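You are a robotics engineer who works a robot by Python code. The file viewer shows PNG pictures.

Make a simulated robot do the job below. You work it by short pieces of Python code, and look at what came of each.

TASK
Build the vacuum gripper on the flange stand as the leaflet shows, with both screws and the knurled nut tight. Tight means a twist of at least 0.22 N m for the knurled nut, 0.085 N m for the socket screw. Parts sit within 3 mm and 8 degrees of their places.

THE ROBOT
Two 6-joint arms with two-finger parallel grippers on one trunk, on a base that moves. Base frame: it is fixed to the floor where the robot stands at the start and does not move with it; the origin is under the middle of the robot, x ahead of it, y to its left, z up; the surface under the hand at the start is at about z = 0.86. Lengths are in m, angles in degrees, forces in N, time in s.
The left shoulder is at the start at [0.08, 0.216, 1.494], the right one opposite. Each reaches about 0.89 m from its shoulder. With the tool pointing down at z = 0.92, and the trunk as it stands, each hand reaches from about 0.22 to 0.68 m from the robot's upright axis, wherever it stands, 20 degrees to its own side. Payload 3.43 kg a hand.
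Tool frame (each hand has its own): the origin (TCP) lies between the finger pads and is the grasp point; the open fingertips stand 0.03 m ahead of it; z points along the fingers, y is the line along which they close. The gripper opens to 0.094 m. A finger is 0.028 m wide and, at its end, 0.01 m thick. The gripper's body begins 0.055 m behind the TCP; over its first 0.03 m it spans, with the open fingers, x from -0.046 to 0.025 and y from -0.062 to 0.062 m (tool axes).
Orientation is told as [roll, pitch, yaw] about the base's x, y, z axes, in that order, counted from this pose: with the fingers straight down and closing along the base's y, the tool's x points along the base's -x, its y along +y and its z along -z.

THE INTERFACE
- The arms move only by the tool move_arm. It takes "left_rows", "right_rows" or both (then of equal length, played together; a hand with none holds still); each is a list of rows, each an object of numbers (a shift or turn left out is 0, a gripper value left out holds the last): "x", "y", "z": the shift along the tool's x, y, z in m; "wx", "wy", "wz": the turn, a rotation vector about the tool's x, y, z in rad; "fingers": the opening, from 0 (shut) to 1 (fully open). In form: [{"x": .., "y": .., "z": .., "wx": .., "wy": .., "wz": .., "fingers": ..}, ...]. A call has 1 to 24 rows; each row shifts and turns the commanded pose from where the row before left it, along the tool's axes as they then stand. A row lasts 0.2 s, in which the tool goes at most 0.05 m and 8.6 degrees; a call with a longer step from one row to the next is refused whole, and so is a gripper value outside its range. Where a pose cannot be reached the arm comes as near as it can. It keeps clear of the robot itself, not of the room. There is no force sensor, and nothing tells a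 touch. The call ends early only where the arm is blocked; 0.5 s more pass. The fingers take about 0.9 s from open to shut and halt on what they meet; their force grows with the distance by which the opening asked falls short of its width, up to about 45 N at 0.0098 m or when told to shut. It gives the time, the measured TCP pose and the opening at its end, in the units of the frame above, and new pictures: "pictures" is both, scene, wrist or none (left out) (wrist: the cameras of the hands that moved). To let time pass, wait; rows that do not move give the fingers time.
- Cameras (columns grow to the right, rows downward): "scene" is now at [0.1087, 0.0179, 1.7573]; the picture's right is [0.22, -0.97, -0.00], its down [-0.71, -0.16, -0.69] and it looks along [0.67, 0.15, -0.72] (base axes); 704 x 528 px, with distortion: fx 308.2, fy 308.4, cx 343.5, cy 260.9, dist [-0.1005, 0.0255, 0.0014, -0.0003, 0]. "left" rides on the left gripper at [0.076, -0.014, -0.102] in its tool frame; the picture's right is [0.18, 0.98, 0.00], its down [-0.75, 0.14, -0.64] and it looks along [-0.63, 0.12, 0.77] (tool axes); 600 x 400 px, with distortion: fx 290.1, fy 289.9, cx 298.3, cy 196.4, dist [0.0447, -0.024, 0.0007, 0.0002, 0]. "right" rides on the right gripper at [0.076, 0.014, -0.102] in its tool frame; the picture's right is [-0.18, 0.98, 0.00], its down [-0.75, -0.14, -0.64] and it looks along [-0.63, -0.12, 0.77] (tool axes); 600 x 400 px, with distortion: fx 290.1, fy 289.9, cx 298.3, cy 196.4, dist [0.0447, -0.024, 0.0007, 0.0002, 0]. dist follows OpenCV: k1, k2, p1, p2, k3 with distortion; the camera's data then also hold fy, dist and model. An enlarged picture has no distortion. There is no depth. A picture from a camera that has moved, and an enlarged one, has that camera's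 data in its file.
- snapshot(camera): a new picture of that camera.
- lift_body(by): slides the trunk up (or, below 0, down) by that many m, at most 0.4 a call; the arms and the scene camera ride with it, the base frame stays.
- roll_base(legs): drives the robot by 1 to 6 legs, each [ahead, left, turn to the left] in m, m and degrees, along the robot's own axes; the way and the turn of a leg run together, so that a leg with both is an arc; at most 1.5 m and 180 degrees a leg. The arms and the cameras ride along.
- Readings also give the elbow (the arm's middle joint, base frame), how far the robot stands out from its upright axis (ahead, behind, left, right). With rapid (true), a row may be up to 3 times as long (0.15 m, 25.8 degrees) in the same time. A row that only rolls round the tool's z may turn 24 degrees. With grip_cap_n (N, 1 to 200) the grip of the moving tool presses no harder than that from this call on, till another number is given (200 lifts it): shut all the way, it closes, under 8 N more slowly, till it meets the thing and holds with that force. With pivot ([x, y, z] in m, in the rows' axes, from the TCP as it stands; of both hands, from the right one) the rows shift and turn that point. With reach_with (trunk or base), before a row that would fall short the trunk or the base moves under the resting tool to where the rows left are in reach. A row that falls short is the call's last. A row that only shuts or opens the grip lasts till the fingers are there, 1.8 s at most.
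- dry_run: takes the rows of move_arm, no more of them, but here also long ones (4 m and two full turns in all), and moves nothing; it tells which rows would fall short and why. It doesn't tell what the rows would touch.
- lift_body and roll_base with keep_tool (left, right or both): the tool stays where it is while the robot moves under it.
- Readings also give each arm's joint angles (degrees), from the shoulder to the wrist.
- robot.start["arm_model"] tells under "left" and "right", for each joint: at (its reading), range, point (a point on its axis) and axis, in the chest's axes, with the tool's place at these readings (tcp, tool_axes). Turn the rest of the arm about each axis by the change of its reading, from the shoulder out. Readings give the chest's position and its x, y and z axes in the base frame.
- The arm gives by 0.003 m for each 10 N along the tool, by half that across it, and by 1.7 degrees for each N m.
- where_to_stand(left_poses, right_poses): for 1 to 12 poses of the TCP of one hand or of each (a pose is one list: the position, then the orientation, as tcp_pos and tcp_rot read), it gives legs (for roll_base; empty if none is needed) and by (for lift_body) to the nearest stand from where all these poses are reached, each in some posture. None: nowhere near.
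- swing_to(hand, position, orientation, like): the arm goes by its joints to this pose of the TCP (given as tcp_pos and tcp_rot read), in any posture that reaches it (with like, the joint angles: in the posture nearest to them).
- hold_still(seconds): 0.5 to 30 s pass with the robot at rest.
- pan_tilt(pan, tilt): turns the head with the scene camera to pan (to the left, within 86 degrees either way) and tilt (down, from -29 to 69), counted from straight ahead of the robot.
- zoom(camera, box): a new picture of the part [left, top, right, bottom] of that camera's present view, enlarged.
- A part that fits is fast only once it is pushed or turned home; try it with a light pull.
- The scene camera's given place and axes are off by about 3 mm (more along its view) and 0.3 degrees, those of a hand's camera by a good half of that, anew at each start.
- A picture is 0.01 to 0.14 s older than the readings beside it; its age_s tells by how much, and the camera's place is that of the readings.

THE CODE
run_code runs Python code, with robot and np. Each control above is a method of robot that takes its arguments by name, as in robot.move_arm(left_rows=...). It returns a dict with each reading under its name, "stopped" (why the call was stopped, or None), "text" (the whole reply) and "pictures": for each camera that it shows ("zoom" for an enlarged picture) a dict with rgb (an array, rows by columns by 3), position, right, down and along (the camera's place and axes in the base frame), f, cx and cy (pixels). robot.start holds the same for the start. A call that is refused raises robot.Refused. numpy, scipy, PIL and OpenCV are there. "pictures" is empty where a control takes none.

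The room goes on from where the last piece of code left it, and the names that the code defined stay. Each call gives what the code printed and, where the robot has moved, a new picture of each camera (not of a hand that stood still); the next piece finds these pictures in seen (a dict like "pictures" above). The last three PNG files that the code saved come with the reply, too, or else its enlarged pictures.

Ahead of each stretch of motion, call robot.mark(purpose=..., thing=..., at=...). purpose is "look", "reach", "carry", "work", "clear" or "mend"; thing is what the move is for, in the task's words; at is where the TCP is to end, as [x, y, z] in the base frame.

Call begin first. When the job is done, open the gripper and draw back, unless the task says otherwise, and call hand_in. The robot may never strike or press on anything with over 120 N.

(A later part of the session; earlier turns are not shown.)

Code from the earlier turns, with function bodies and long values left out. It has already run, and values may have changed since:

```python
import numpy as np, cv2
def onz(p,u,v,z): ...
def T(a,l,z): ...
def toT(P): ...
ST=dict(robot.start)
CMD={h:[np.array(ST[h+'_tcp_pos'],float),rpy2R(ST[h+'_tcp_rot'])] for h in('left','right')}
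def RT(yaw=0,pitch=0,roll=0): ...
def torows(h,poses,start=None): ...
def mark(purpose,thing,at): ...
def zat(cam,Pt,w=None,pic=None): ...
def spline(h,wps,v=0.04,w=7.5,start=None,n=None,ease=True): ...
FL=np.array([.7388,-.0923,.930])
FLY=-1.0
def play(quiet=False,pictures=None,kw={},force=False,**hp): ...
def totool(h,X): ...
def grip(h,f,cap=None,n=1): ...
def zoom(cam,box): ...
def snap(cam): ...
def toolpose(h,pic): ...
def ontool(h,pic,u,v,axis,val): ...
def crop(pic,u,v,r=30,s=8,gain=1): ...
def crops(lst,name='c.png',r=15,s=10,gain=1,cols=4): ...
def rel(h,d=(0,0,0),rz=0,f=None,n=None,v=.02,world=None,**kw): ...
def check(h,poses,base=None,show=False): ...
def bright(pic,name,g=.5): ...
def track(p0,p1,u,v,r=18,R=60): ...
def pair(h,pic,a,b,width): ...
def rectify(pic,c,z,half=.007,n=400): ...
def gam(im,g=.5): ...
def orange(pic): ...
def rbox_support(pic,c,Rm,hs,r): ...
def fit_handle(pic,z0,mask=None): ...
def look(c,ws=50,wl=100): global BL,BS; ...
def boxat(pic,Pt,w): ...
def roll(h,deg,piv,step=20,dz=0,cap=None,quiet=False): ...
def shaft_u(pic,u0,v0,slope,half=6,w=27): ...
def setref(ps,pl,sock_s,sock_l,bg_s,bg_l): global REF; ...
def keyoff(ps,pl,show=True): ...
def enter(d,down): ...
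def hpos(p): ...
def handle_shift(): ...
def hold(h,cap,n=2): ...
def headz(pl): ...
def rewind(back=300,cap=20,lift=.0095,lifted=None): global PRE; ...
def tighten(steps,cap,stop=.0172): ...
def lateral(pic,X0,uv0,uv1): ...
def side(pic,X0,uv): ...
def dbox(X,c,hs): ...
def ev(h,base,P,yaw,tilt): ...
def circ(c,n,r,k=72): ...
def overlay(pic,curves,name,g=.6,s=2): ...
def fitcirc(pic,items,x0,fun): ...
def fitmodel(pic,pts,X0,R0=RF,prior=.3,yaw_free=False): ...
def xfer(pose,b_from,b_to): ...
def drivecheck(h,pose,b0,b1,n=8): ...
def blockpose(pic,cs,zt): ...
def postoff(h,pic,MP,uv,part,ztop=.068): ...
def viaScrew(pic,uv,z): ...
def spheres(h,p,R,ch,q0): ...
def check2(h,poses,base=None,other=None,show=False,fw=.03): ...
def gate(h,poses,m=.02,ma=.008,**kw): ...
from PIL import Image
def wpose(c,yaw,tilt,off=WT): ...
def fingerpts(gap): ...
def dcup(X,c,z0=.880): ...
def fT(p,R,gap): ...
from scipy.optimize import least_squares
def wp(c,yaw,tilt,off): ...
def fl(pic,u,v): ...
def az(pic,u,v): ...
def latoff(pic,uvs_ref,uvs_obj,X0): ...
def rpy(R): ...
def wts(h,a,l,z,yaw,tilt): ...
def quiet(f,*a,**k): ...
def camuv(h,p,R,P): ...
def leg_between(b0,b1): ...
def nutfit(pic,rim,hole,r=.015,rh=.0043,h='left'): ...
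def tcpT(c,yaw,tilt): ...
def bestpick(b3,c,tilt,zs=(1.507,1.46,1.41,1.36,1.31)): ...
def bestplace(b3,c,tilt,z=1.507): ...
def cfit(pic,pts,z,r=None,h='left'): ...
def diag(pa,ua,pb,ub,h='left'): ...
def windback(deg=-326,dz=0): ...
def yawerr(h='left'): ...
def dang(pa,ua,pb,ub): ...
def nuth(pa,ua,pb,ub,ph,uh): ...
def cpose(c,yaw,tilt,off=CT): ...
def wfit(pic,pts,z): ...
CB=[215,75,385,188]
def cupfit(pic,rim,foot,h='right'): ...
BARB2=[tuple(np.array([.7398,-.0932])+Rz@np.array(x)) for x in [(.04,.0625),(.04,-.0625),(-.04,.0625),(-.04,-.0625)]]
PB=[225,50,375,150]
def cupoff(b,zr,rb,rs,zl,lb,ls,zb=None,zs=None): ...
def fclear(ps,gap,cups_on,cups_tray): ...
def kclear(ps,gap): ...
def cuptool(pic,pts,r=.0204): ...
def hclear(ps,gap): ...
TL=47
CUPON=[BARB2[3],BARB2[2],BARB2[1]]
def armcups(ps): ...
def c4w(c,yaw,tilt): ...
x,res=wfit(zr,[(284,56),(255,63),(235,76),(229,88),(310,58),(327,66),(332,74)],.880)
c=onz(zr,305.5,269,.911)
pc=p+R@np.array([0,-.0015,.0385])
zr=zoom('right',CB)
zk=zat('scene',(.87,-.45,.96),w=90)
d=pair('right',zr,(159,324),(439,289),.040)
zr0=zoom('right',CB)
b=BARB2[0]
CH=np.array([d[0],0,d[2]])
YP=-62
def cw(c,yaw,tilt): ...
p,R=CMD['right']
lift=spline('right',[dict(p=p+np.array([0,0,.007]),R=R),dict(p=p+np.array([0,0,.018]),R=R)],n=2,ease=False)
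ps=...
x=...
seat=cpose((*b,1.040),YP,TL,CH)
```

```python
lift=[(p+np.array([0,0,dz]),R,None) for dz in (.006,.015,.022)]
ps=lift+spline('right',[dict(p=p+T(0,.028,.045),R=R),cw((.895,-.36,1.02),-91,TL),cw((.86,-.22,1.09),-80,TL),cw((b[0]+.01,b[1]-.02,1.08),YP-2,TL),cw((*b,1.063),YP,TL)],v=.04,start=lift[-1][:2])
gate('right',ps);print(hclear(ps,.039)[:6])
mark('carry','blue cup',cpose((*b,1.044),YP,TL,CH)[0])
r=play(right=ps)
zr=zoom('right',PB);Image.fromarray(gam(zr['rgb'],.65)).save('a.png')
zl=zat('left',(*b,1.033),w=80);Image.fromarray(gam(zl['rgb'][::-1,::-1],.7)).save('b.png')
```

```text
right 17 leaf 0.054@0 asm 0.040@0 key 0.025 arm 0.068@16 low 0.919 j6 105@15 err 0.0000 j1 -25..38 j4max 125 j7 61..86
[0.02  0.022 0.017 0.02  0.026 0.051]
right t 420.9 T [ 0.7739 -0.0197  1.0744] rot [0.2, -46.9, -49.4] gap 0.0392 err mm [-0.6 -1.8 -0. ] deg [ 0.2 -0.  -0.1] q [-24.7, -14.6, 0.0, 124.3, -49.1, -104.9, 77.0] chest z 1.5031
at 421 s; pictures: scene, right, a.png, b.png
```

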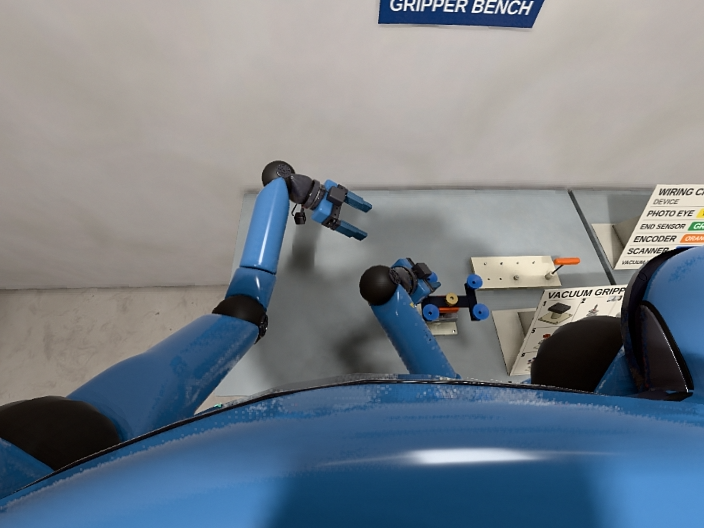

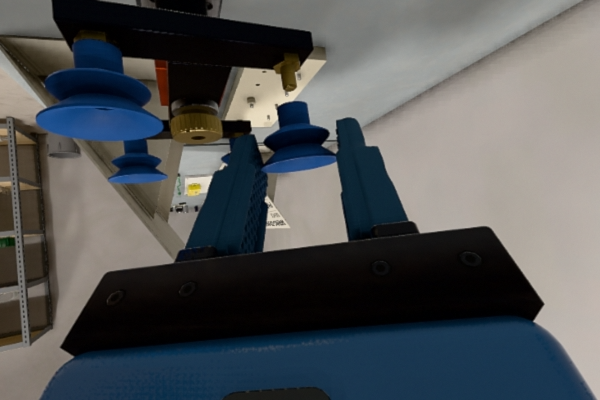

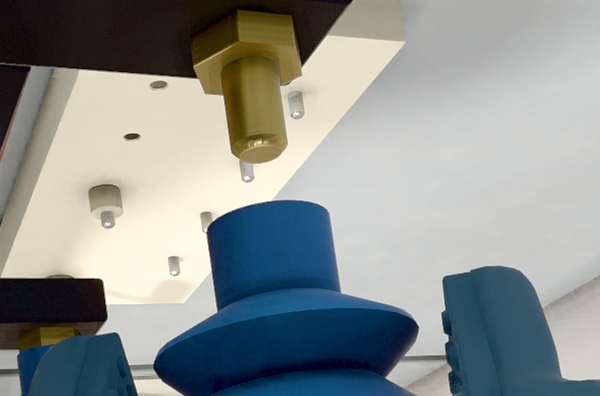

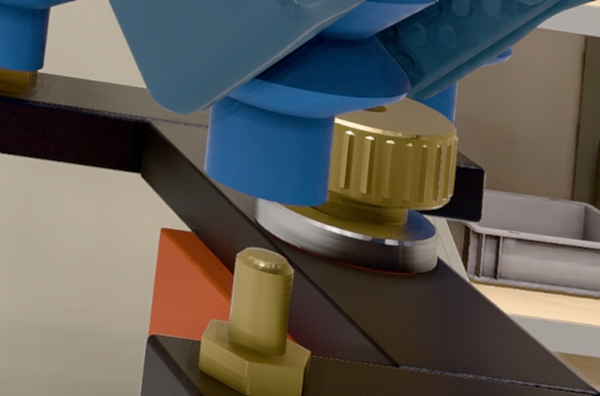

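```python
off=cupoff(b,zr,[(230,146),(287,140)],[(207,230),(329,213)],zl,[(234,263),(294,271)],[(205,168),(328,190)],(264,259),(266,179))
print('lean',latoff(zr,[(207,230),(329,213)],[(217,305),(340,290)],b)[1],latoff(zl,[fl(zl,205,168),fl(zl,328,190)],[fl(zl,211,108),fl(zl,335,120)],b)[1])
assert np.linalg.norm(off)<.005
rel('right',world=(-off[0]*.9,-off[1]*.9,-.0065),n=2)
zr=zoom('right',PB);Image.fromarray(gam(zr['rgb'],.65)).save('a.png')
zl=zat('left',(*b,1.033),w=80);Image.fromarray(gam(zl['rgb'][::-1,::-1],.7)).save('b.png')
```

```text
left n [ 0.9  -0.44] d 0.0009 right n [0.92 0.38] d -0.0002 stem - barb [ 0.0004 -0.0014]
widths: barb -0.0076 0.0073 stem -0.0158 0.0156
barb tip 1.0240
stem bottom 1.0338
lean -1.451585312840537e-05 5.8139140469188385e-05
right t 421.8 T [ 0.773  -0.019   1.0673] rot [0.2, -47.1, -49.2] gap 0.0392 err mm [-1.1 -2.3 -0.6] deg [ 0.  -0.2  0.1] q [-25.0, -14.8, 0.0, 123.0, -48.9, -104.2, 78.3] chest z 1.5031
at 422 s; pictures: scene, right, a.png, b.png
```

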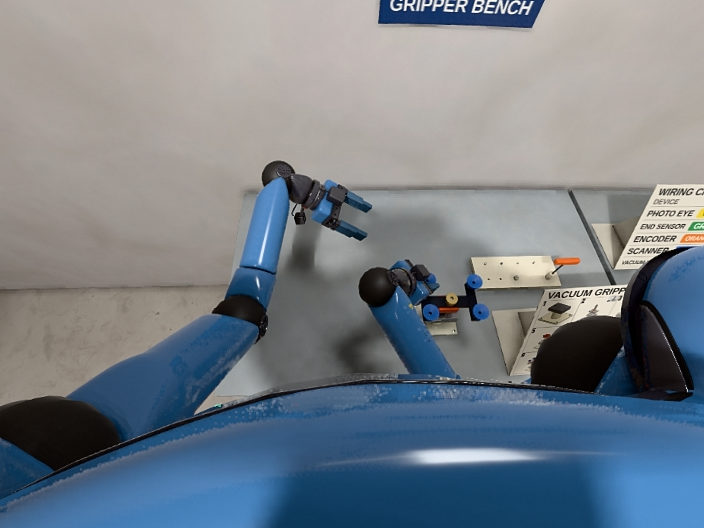

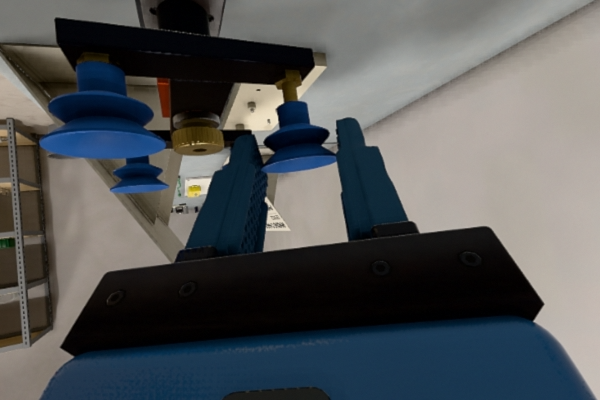

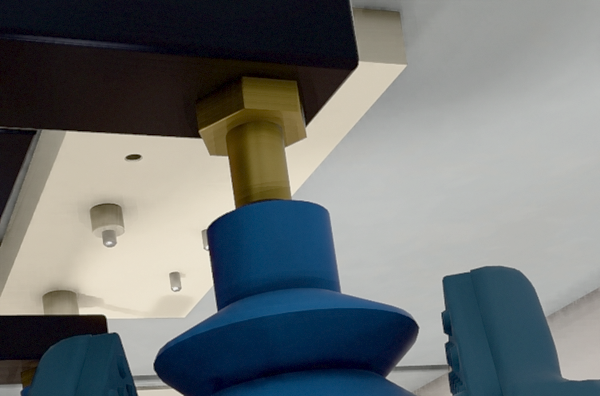

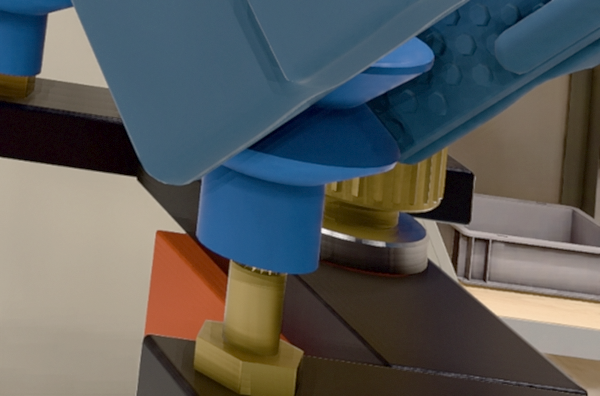

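```python
off=cupoff(b,zr,[(235,203),(292,197)],[(207,230),(329,213)],zl,[(228,270),(286,280)],[(196,236),(319,260)],(258,262),(257,248))
assert np.linalg.norm(off)<.0012
mark('work','blue cup',cpose((*b,1.044),YP,TL,CH)[0])
p,R=CMD['right']
r=play(right=[(p+T(-off[0]*.8,-off[1]*.8,-d),R,None) for d in (.0015,.004,.007)])
zr=zoom('right',PB);Image.fromarray(gam(zr['rgb'],.65)).save('a.png')
zl=zat('left',(*b,1.028),w=80);Image.fromarray(gam(zl['rgb'][::-1,::-1],.7)).save('b.png')
```

```text
left n [ 0.9  -0.44] d 0.0004 right n [0.92 0.38] d 0.0002 stem - barb [ 0.0003 -0.0002]
widths: barb -0.0075 0.0072 stem -0.0160 0.0155
barb tip 1.0238
stem bottom 1.0255
right t 422.9 T [ 0.7746 -0.0168  1.0601] rot [0.0, -47.0, -49.3] gap 0.0392 err mm [ 0.8 -0.3 -0.8] deg [ 0.  -0.  -0.1] q [-25.1, -14.8, 0.0, 121.8, -48.7, -103.6, 79.4] chest z 1.503
at 423 s; pictures: scene, right, a.png, b.png
```

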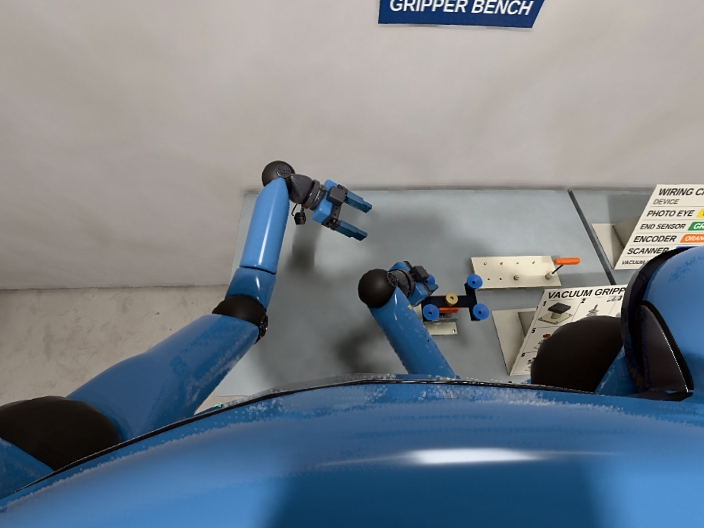

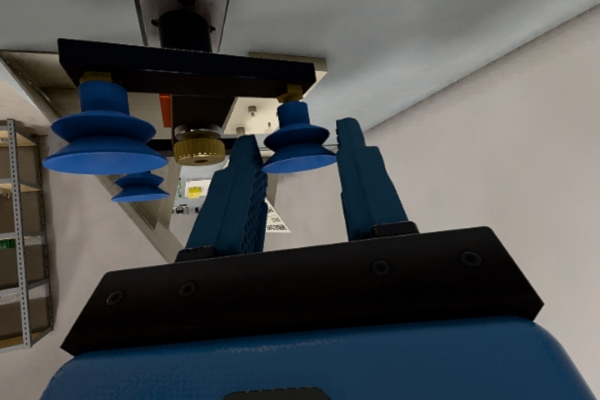

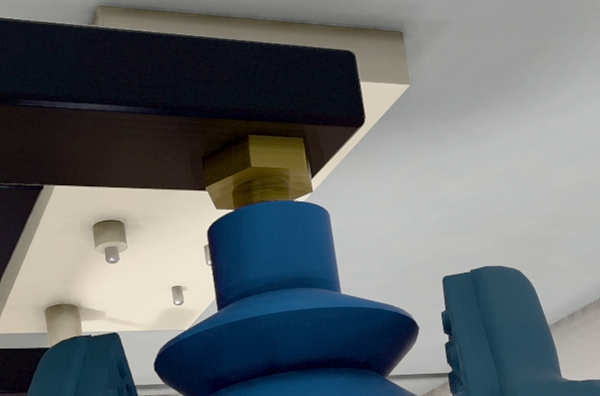

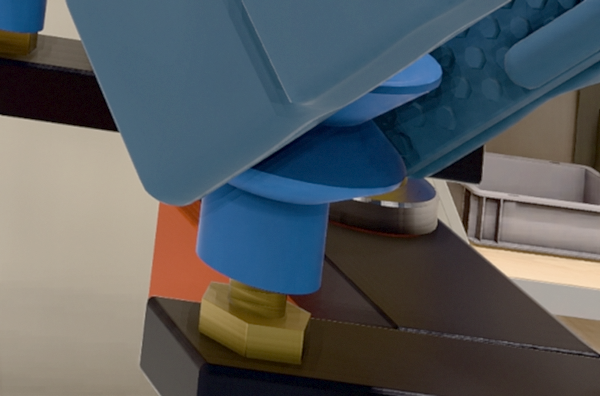

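```python
p,R=CMD['right']
r=play(right=[(p+T(0,0,-d),R,None) for d in (.003,.0055,.0072)])
zr=zoom('right',PB);Image.fromarray(gam(zr['rgb'],.65)).save('a.png')
zl=zat('left',(*b,1.028),w=80);Image.fromarray(gam(zl['rgb'][::-1,::-1],.7)).save('b.png')
```

```text
right t 423.7 T [ 0.7729 -0.0178  1.0554] rot [0.5, -47.3, -49.6] gap 0.0392 err mm [-1.  -1.2  1.7] deg [-0.  -0.5 -0. ] q [-25.2, -15.1, 0.0, 120.9, -48.7, -102.5, 80.5] chest z 1.5025
at 424 s; pictures: scene, right, a.png, b.png
```

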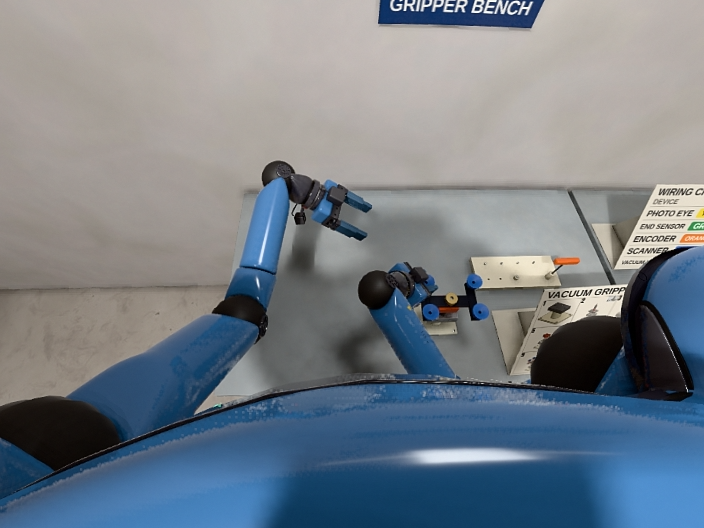

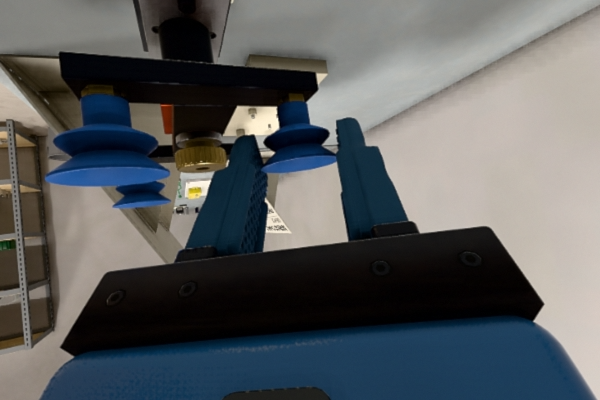

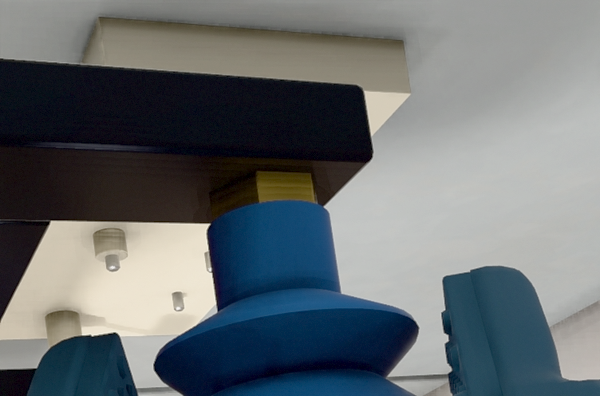

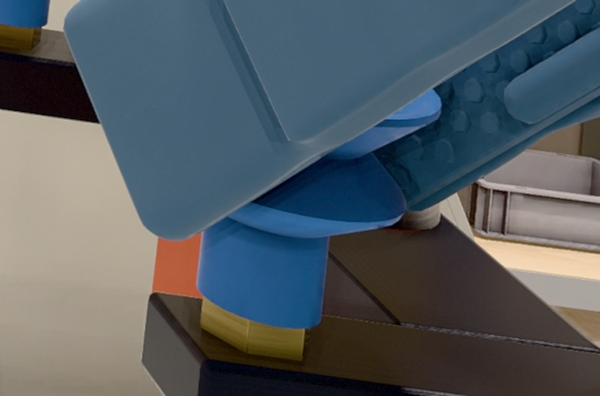

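```python
CUPON=list(BARB2)
p,R=CMD['right'];p0=p+T(0,0,.0025)
END=(T(.86,-.30,1.19),RT(-45,-42))
ps=spline('right',[dict(p=p0+np.array([0,0,.033]),R=R),dict(p=T(.81,-.13,1.15),R=RT(-54,-45),f=.8),dict(p=END[0],R=END[1],f=.8)],v=.04,start=(p0,R))
ps=[(a,b_,None if i<3 else .8) for i,(a,b_,f) in enumerate(ps)]
o=gate('right',ps);print(fclear(ps,.052,CUPON,[])[:12],armcups(ps))
print(robot.dry_run(right_rows=torows('right',ps))['text'][:200])
mark('clear','blue cup',END[0])
r=play(right=[(p0,R,.55)]*3)
assert ST['right_finger_gap']>.049
r=play(right=ps)
zl=zat('left',(.739,-.092,1.01),w=190);Image.fromarray(gam(zl['rgb'][::-1,::-1],.7)).save('b.png')
zs=zat('scene',(.739,-.092,.99),w=110);Image.fromarray(gam(zs['rgb'],.7)).save('a.png')
```

```text
right 10 leaf 0.104@7 asm 0.060@0 key 0.270 arm 0.068@0 low 1.072 j6 107@1 err 0.0000 j1 -25..39 j4max 137 j7 8..76
[0.006 0.006 0.01  0.017 0.025 0.034 0.04  0.047 0.056 0.065 0.066 0.067] [0.063 0.087 0.103 0.099 0.108 0.121 0.126 0.12  0.116 0.111]
every row is in reach
right t 424.5 T [ 0.7743 -0.0178  1.0551] rot [-0.2, -47.1, -49.1] gap 0.0519 err mm [ 0.4 -1.3 -1.1] deg [-0.2  0.  -0. ] q [-25.1, -14.9, 0.0, 121.0, -48.6, -103.0, 79.9] chest z 1.5029  
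right t 427.0 T [ 0.8618 -0.2999  1.19  ] rot [-0.2, -41.9, -32.1] gap 0.0754 err mm [1.8 0.1 0. ] deg [-0.1  0.2 -0. ] q [39.1, 7.3, 0.0, 126.6, -7.8, -92.6, 8.3] chest z 1.503
at 427 s; pictures: scene, right, b.png, a.png
```

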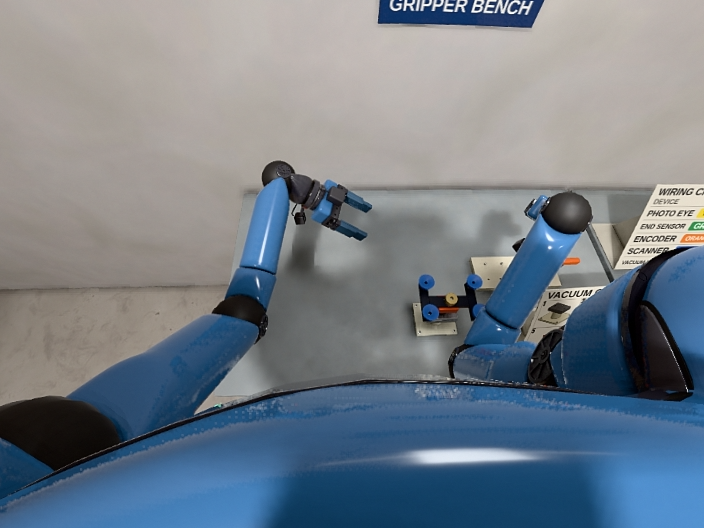

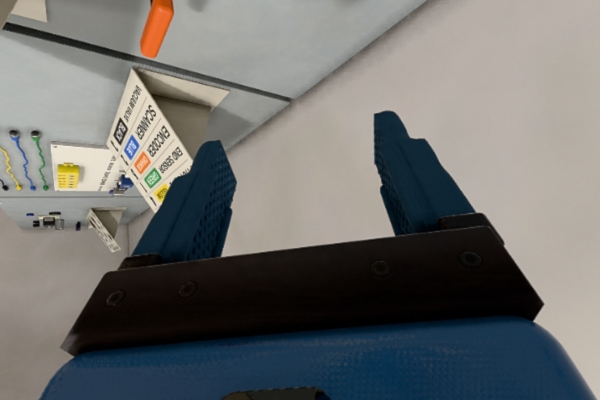

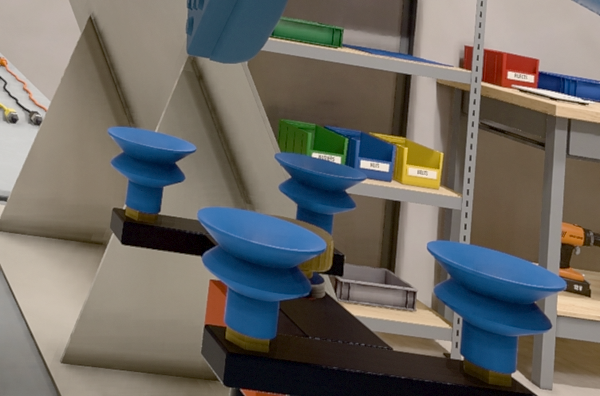

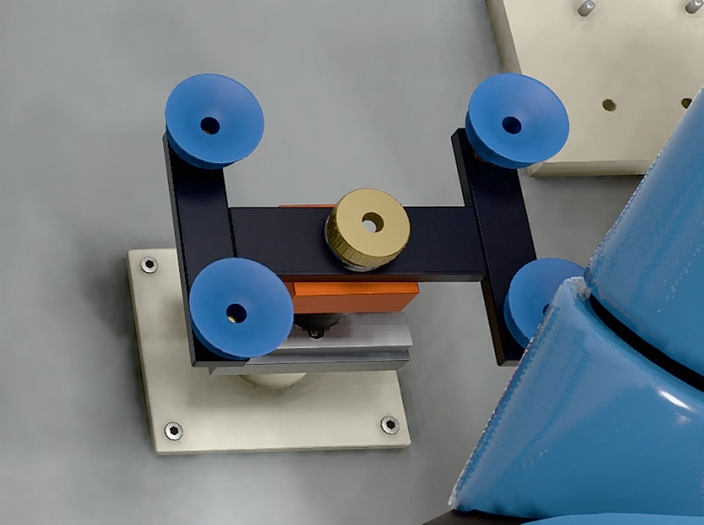

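```python
import cv2
def ang(p,q): d=q-p;return np.degrees(np.arctan2(d[0],-d[1]))
# base plate screws
for z in (.866,.868):
    A,B,C=[toT(onz(zs,u,v,z)) for u,v in [(149.5,265),(174,431.5),(389.5,425)]]
    print('plate',z,'yaw',ang(B,C),np.degrees(np.arctan2((A-B)[1],(A-B)[0])),'centre',(A+C)/2,np.linalg.norm(A-B),np.linalg.norm(B-C))
print('flange/plate edges',ang(toT(onz(zs,290,346,.94)),toT(onz(zs,408,345,.94))),ang(toT(onz(zs,212,374,.92)),toT(onz(zs,408,369,.92))))
print('red',ang(toT(onz(zs,295,294,1.001)),toT(onz(zs,418,292,1.001))),'H bar',ang(toT(onz(zs,232,208,1.009)),toT(onz(zs,470,207,1.009))))
Z=[zat('scene',(*c,1.04),w=40) for c in BARB2]
Image.fromarray(np.vstack([np.hstack([z_['rgb'] for z_ in Z[:2]]),np.hstack([z_['rgb'] for z_ in Z[2:]])])).save('a.png')
zp=zat('scene',(.72,-.10,.94),w=55);Image.fromarray(gam(zp['rgb'],.7)).save('b.png')
for u,v in [(214.5,118),(517.5,117),(241,305)]: print(toT(onz(zs,u,v,1.0445)))
print('nut',toT(onz(zs,372.5,223,1.030)))
```

```text
plate 0.866 yaw -0.65220662991558 -0.7481228945417763 centre [ 0.7406 -0.0935  0.866 ] 0.08249391603687554 0.10208489180722165
plate 0.868 yaw -0.6522066299155056 -0.7481228945417626 centre [ 0.74   -0.0929  0.868 ] 0.08230653632980724 0.10185301243911893
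flange/plate edges -1.8877606098555657 -0.898048794003684
red -1.417736144843063 H bar -2.131134750160444
[ 0.7819 -0.032   1.0445]
[ 0.7772 -0.1555  1.0445]
[ 0.7026 -0.0289  1.0445]
nut [ 0.7394 -0.0926  1.03  ]
at 427 s; pictures: a.png, b.png
```

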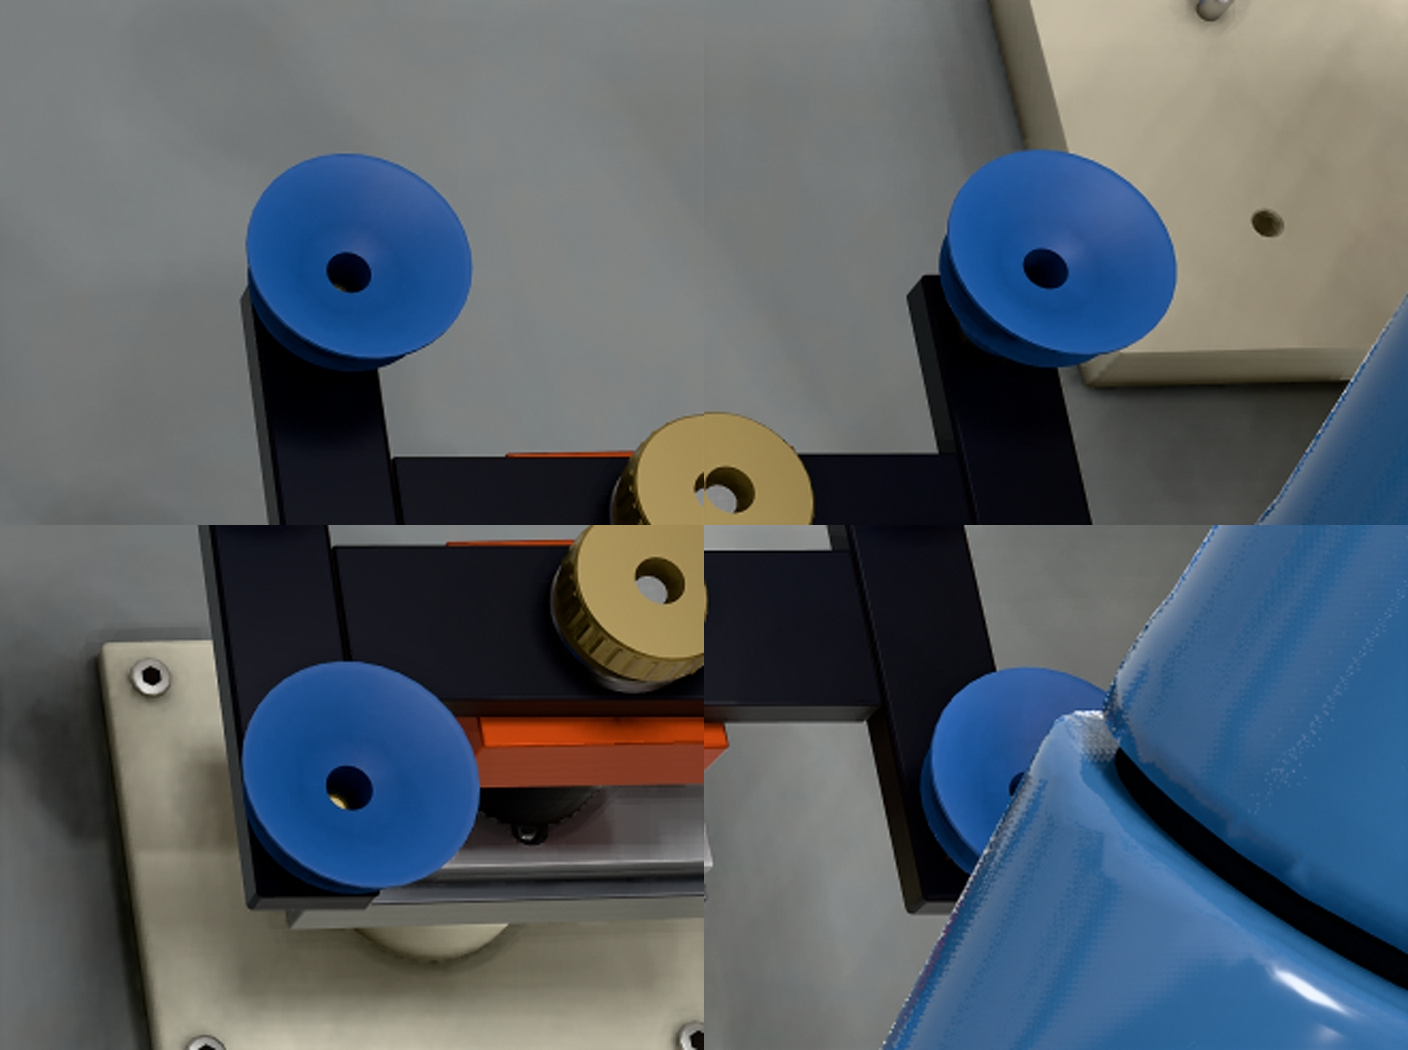

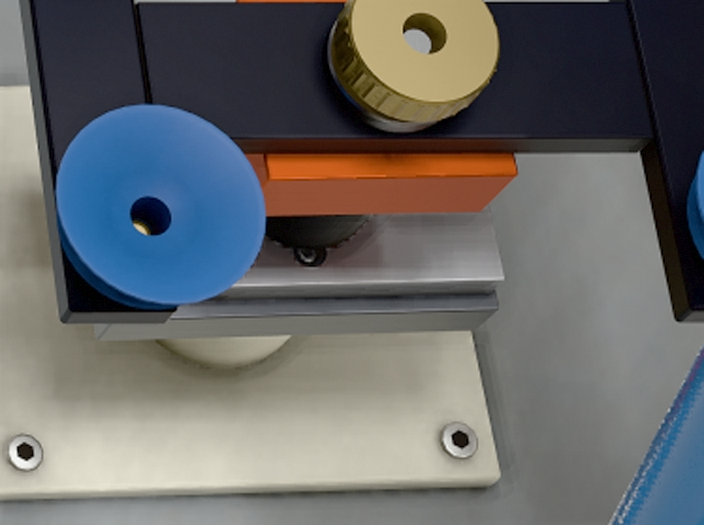

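```python
from scipy.ndimage import map_coordinates,gaussian_filter
def edgefit(pic,p0,p1,z,w=4,n=40,show=None):
    im=gaussian_filter(pic['rgb'].astype(float),(1,1,0));p0,p1=np.array(p0,float),np.array(p1,float);d=(p1-p0)/np.linalg.norm(p1-p0);nn=np.array([-d[1],d[0]])
    ts=np.linspace(-w,w,8*w+1);P=[]
    for s_ in np.linspace(0,1,n):
        c=p0+(p1-p0)*s_;q=c+ts[:,None]*nn
        pr=np.stack([map_coordinates(im[...,k],[q[:,1],q[:,0]],order=1) for k in range(3)],1);g=np.linalg.norm(np.gradient(pr,axis=0),axis=1)
        i=g.argmax();lo,hi=max(i-4,0),min(i+5,len(g));t=(ts[lo:hi]*g[lo:hi]**2).sum()/(g[lo:hi]**2).sum();P.append(c+t*nn)
    X=np.array([toT(onz(pic,u,v,z))[:2] for u,v in P]);m=X.mean(0);U,S_,V=np.linalg.svd(X-m);e=(X-m)@V[1];k=abs(e)<2.5*e.std()+1e-6
    m=X[k].mean(0);U,S_,V=np.linalg.svd(X[k]-m);a=(np.degrees(np.arctan2(V[0][1],V[0][0]))+45)%90-45
    return round(a,2),np.round(m,4),round(e.std()*1e3,2)
print('base front',edgefit(zs,(165,454),(400,448),.860))
print('base left',edgefit(zs,(129,262),(155,445),.864))
print('H bar far',edgefit(zs,(236,208),(272,208),1.009),edgefit(zs,(415,207),(465,207),1.009))
print('H left bar',edgefit(zs,(166,175),(189,335),1.001))
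print('flange bottom front',edgefit(zp,(185,338),(470,330),.918))
print('post plate front top',edgefit(zp,(250,284),(495,279),.94))
print('red front top',edgefit(zp,(275,178),(510,175),1.001),'red bottom',edgefit(zp,(275,216),(480,213),.985))
def rimfit(pic,z):
    im=pic['rgb'].astype(int);m=((im[...,2]-im[...,0])>45).astype(np.uint8)
    n,lab=cv2.connectedComponents(m);m=(lab==lab[215,360]).astype(np.uint8);cs,_=cv2.findContours(m,cv2.RETR_EXTERNAL,cv2.CHAIN_APPROX_NONE);c=max(cs,key=len)[:,0,:].astype(float)
    X=np.array([toT(onz(pic,u,v,z))[:2] for u,v in c[::3]]);m0=X.mean(0);cam=toT(pic['position'])[:2];dv=(m0-cam)/np.linalg.norm(m0-cam)
    k=(X-m0)@dv>-.004
    f=least_squares(lambda x:np.linalg.norm(X[k]-x[:2],axis=1)-x[2],[*m0,.02],loss='soft_l1',f_scale=.0002);return f.x
RM=np.array([rimfit(z_,1.0445) for z_ in Z[:3]]);print(RM)
print('cup yaw',ang(np.r_[RM[0,:2],0],np.r_[RM[1,:2],0]),np.degrees(np.arctan2(*(RM[0]-RM[2])[1::-1])),'spans',np.linalg.norm((RM[0]-RM[1])[:2]),np.linalg.norm((RM[0]-RM[2])[:2]),'centre',(RM[1]+RM[2])/2)
print(FL,FLY)
```

```text
base front (np.float64(-0.78), array([ 0.6917, -0.0937]), np.float64(0.06))
base left (np.float64(-0.67), array([ 0.7395, -0.0332]), np.float64(0.09))
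H bar far (np.float64(-2.25), array([ 0.7565, -0.0529]), np.float64(0.04)) (np.float64(-2.27), array([ 0.7536, -0.1307]), np.float64(0.05))
H left bar (np.float64(-2.26), array([ 0.7414, -0.0195]), np.float64(0.56))
flange bottom front (np.float64(-0.78), array([ 0.7105, -0.1006]), np.float64(0.07))
post plate front top (np.float64(-0.85), array([ 0.7153, -0.1048]), np.float64(0.05))
red front top (np.float64(-0.99), array([ 0.7196, -0.0912]), np.float64(0.09)) red bottom (np.float64(-1.23), array([ 0.7168, -0.0925]), np.float64(0.05))
[[ 0.782  -0.0321  0.02  ]
 [ 0.7771 -0.1561  0.02  ]
 [ 0.702  -0.0289  0.02  ]]
cup yaw -2.2686379293261854 -2.296463020945898 spans 0.12414955735277669 0.08013625328322707 centre [ 0.7395 -0.0925  0.02  ]
[ 0.7388 -0.0923  0.93  ] -1.0
at 427 s; pictures: none, as the robot has not moved
```

Request:
hand_in()

```text
Handed in.
```

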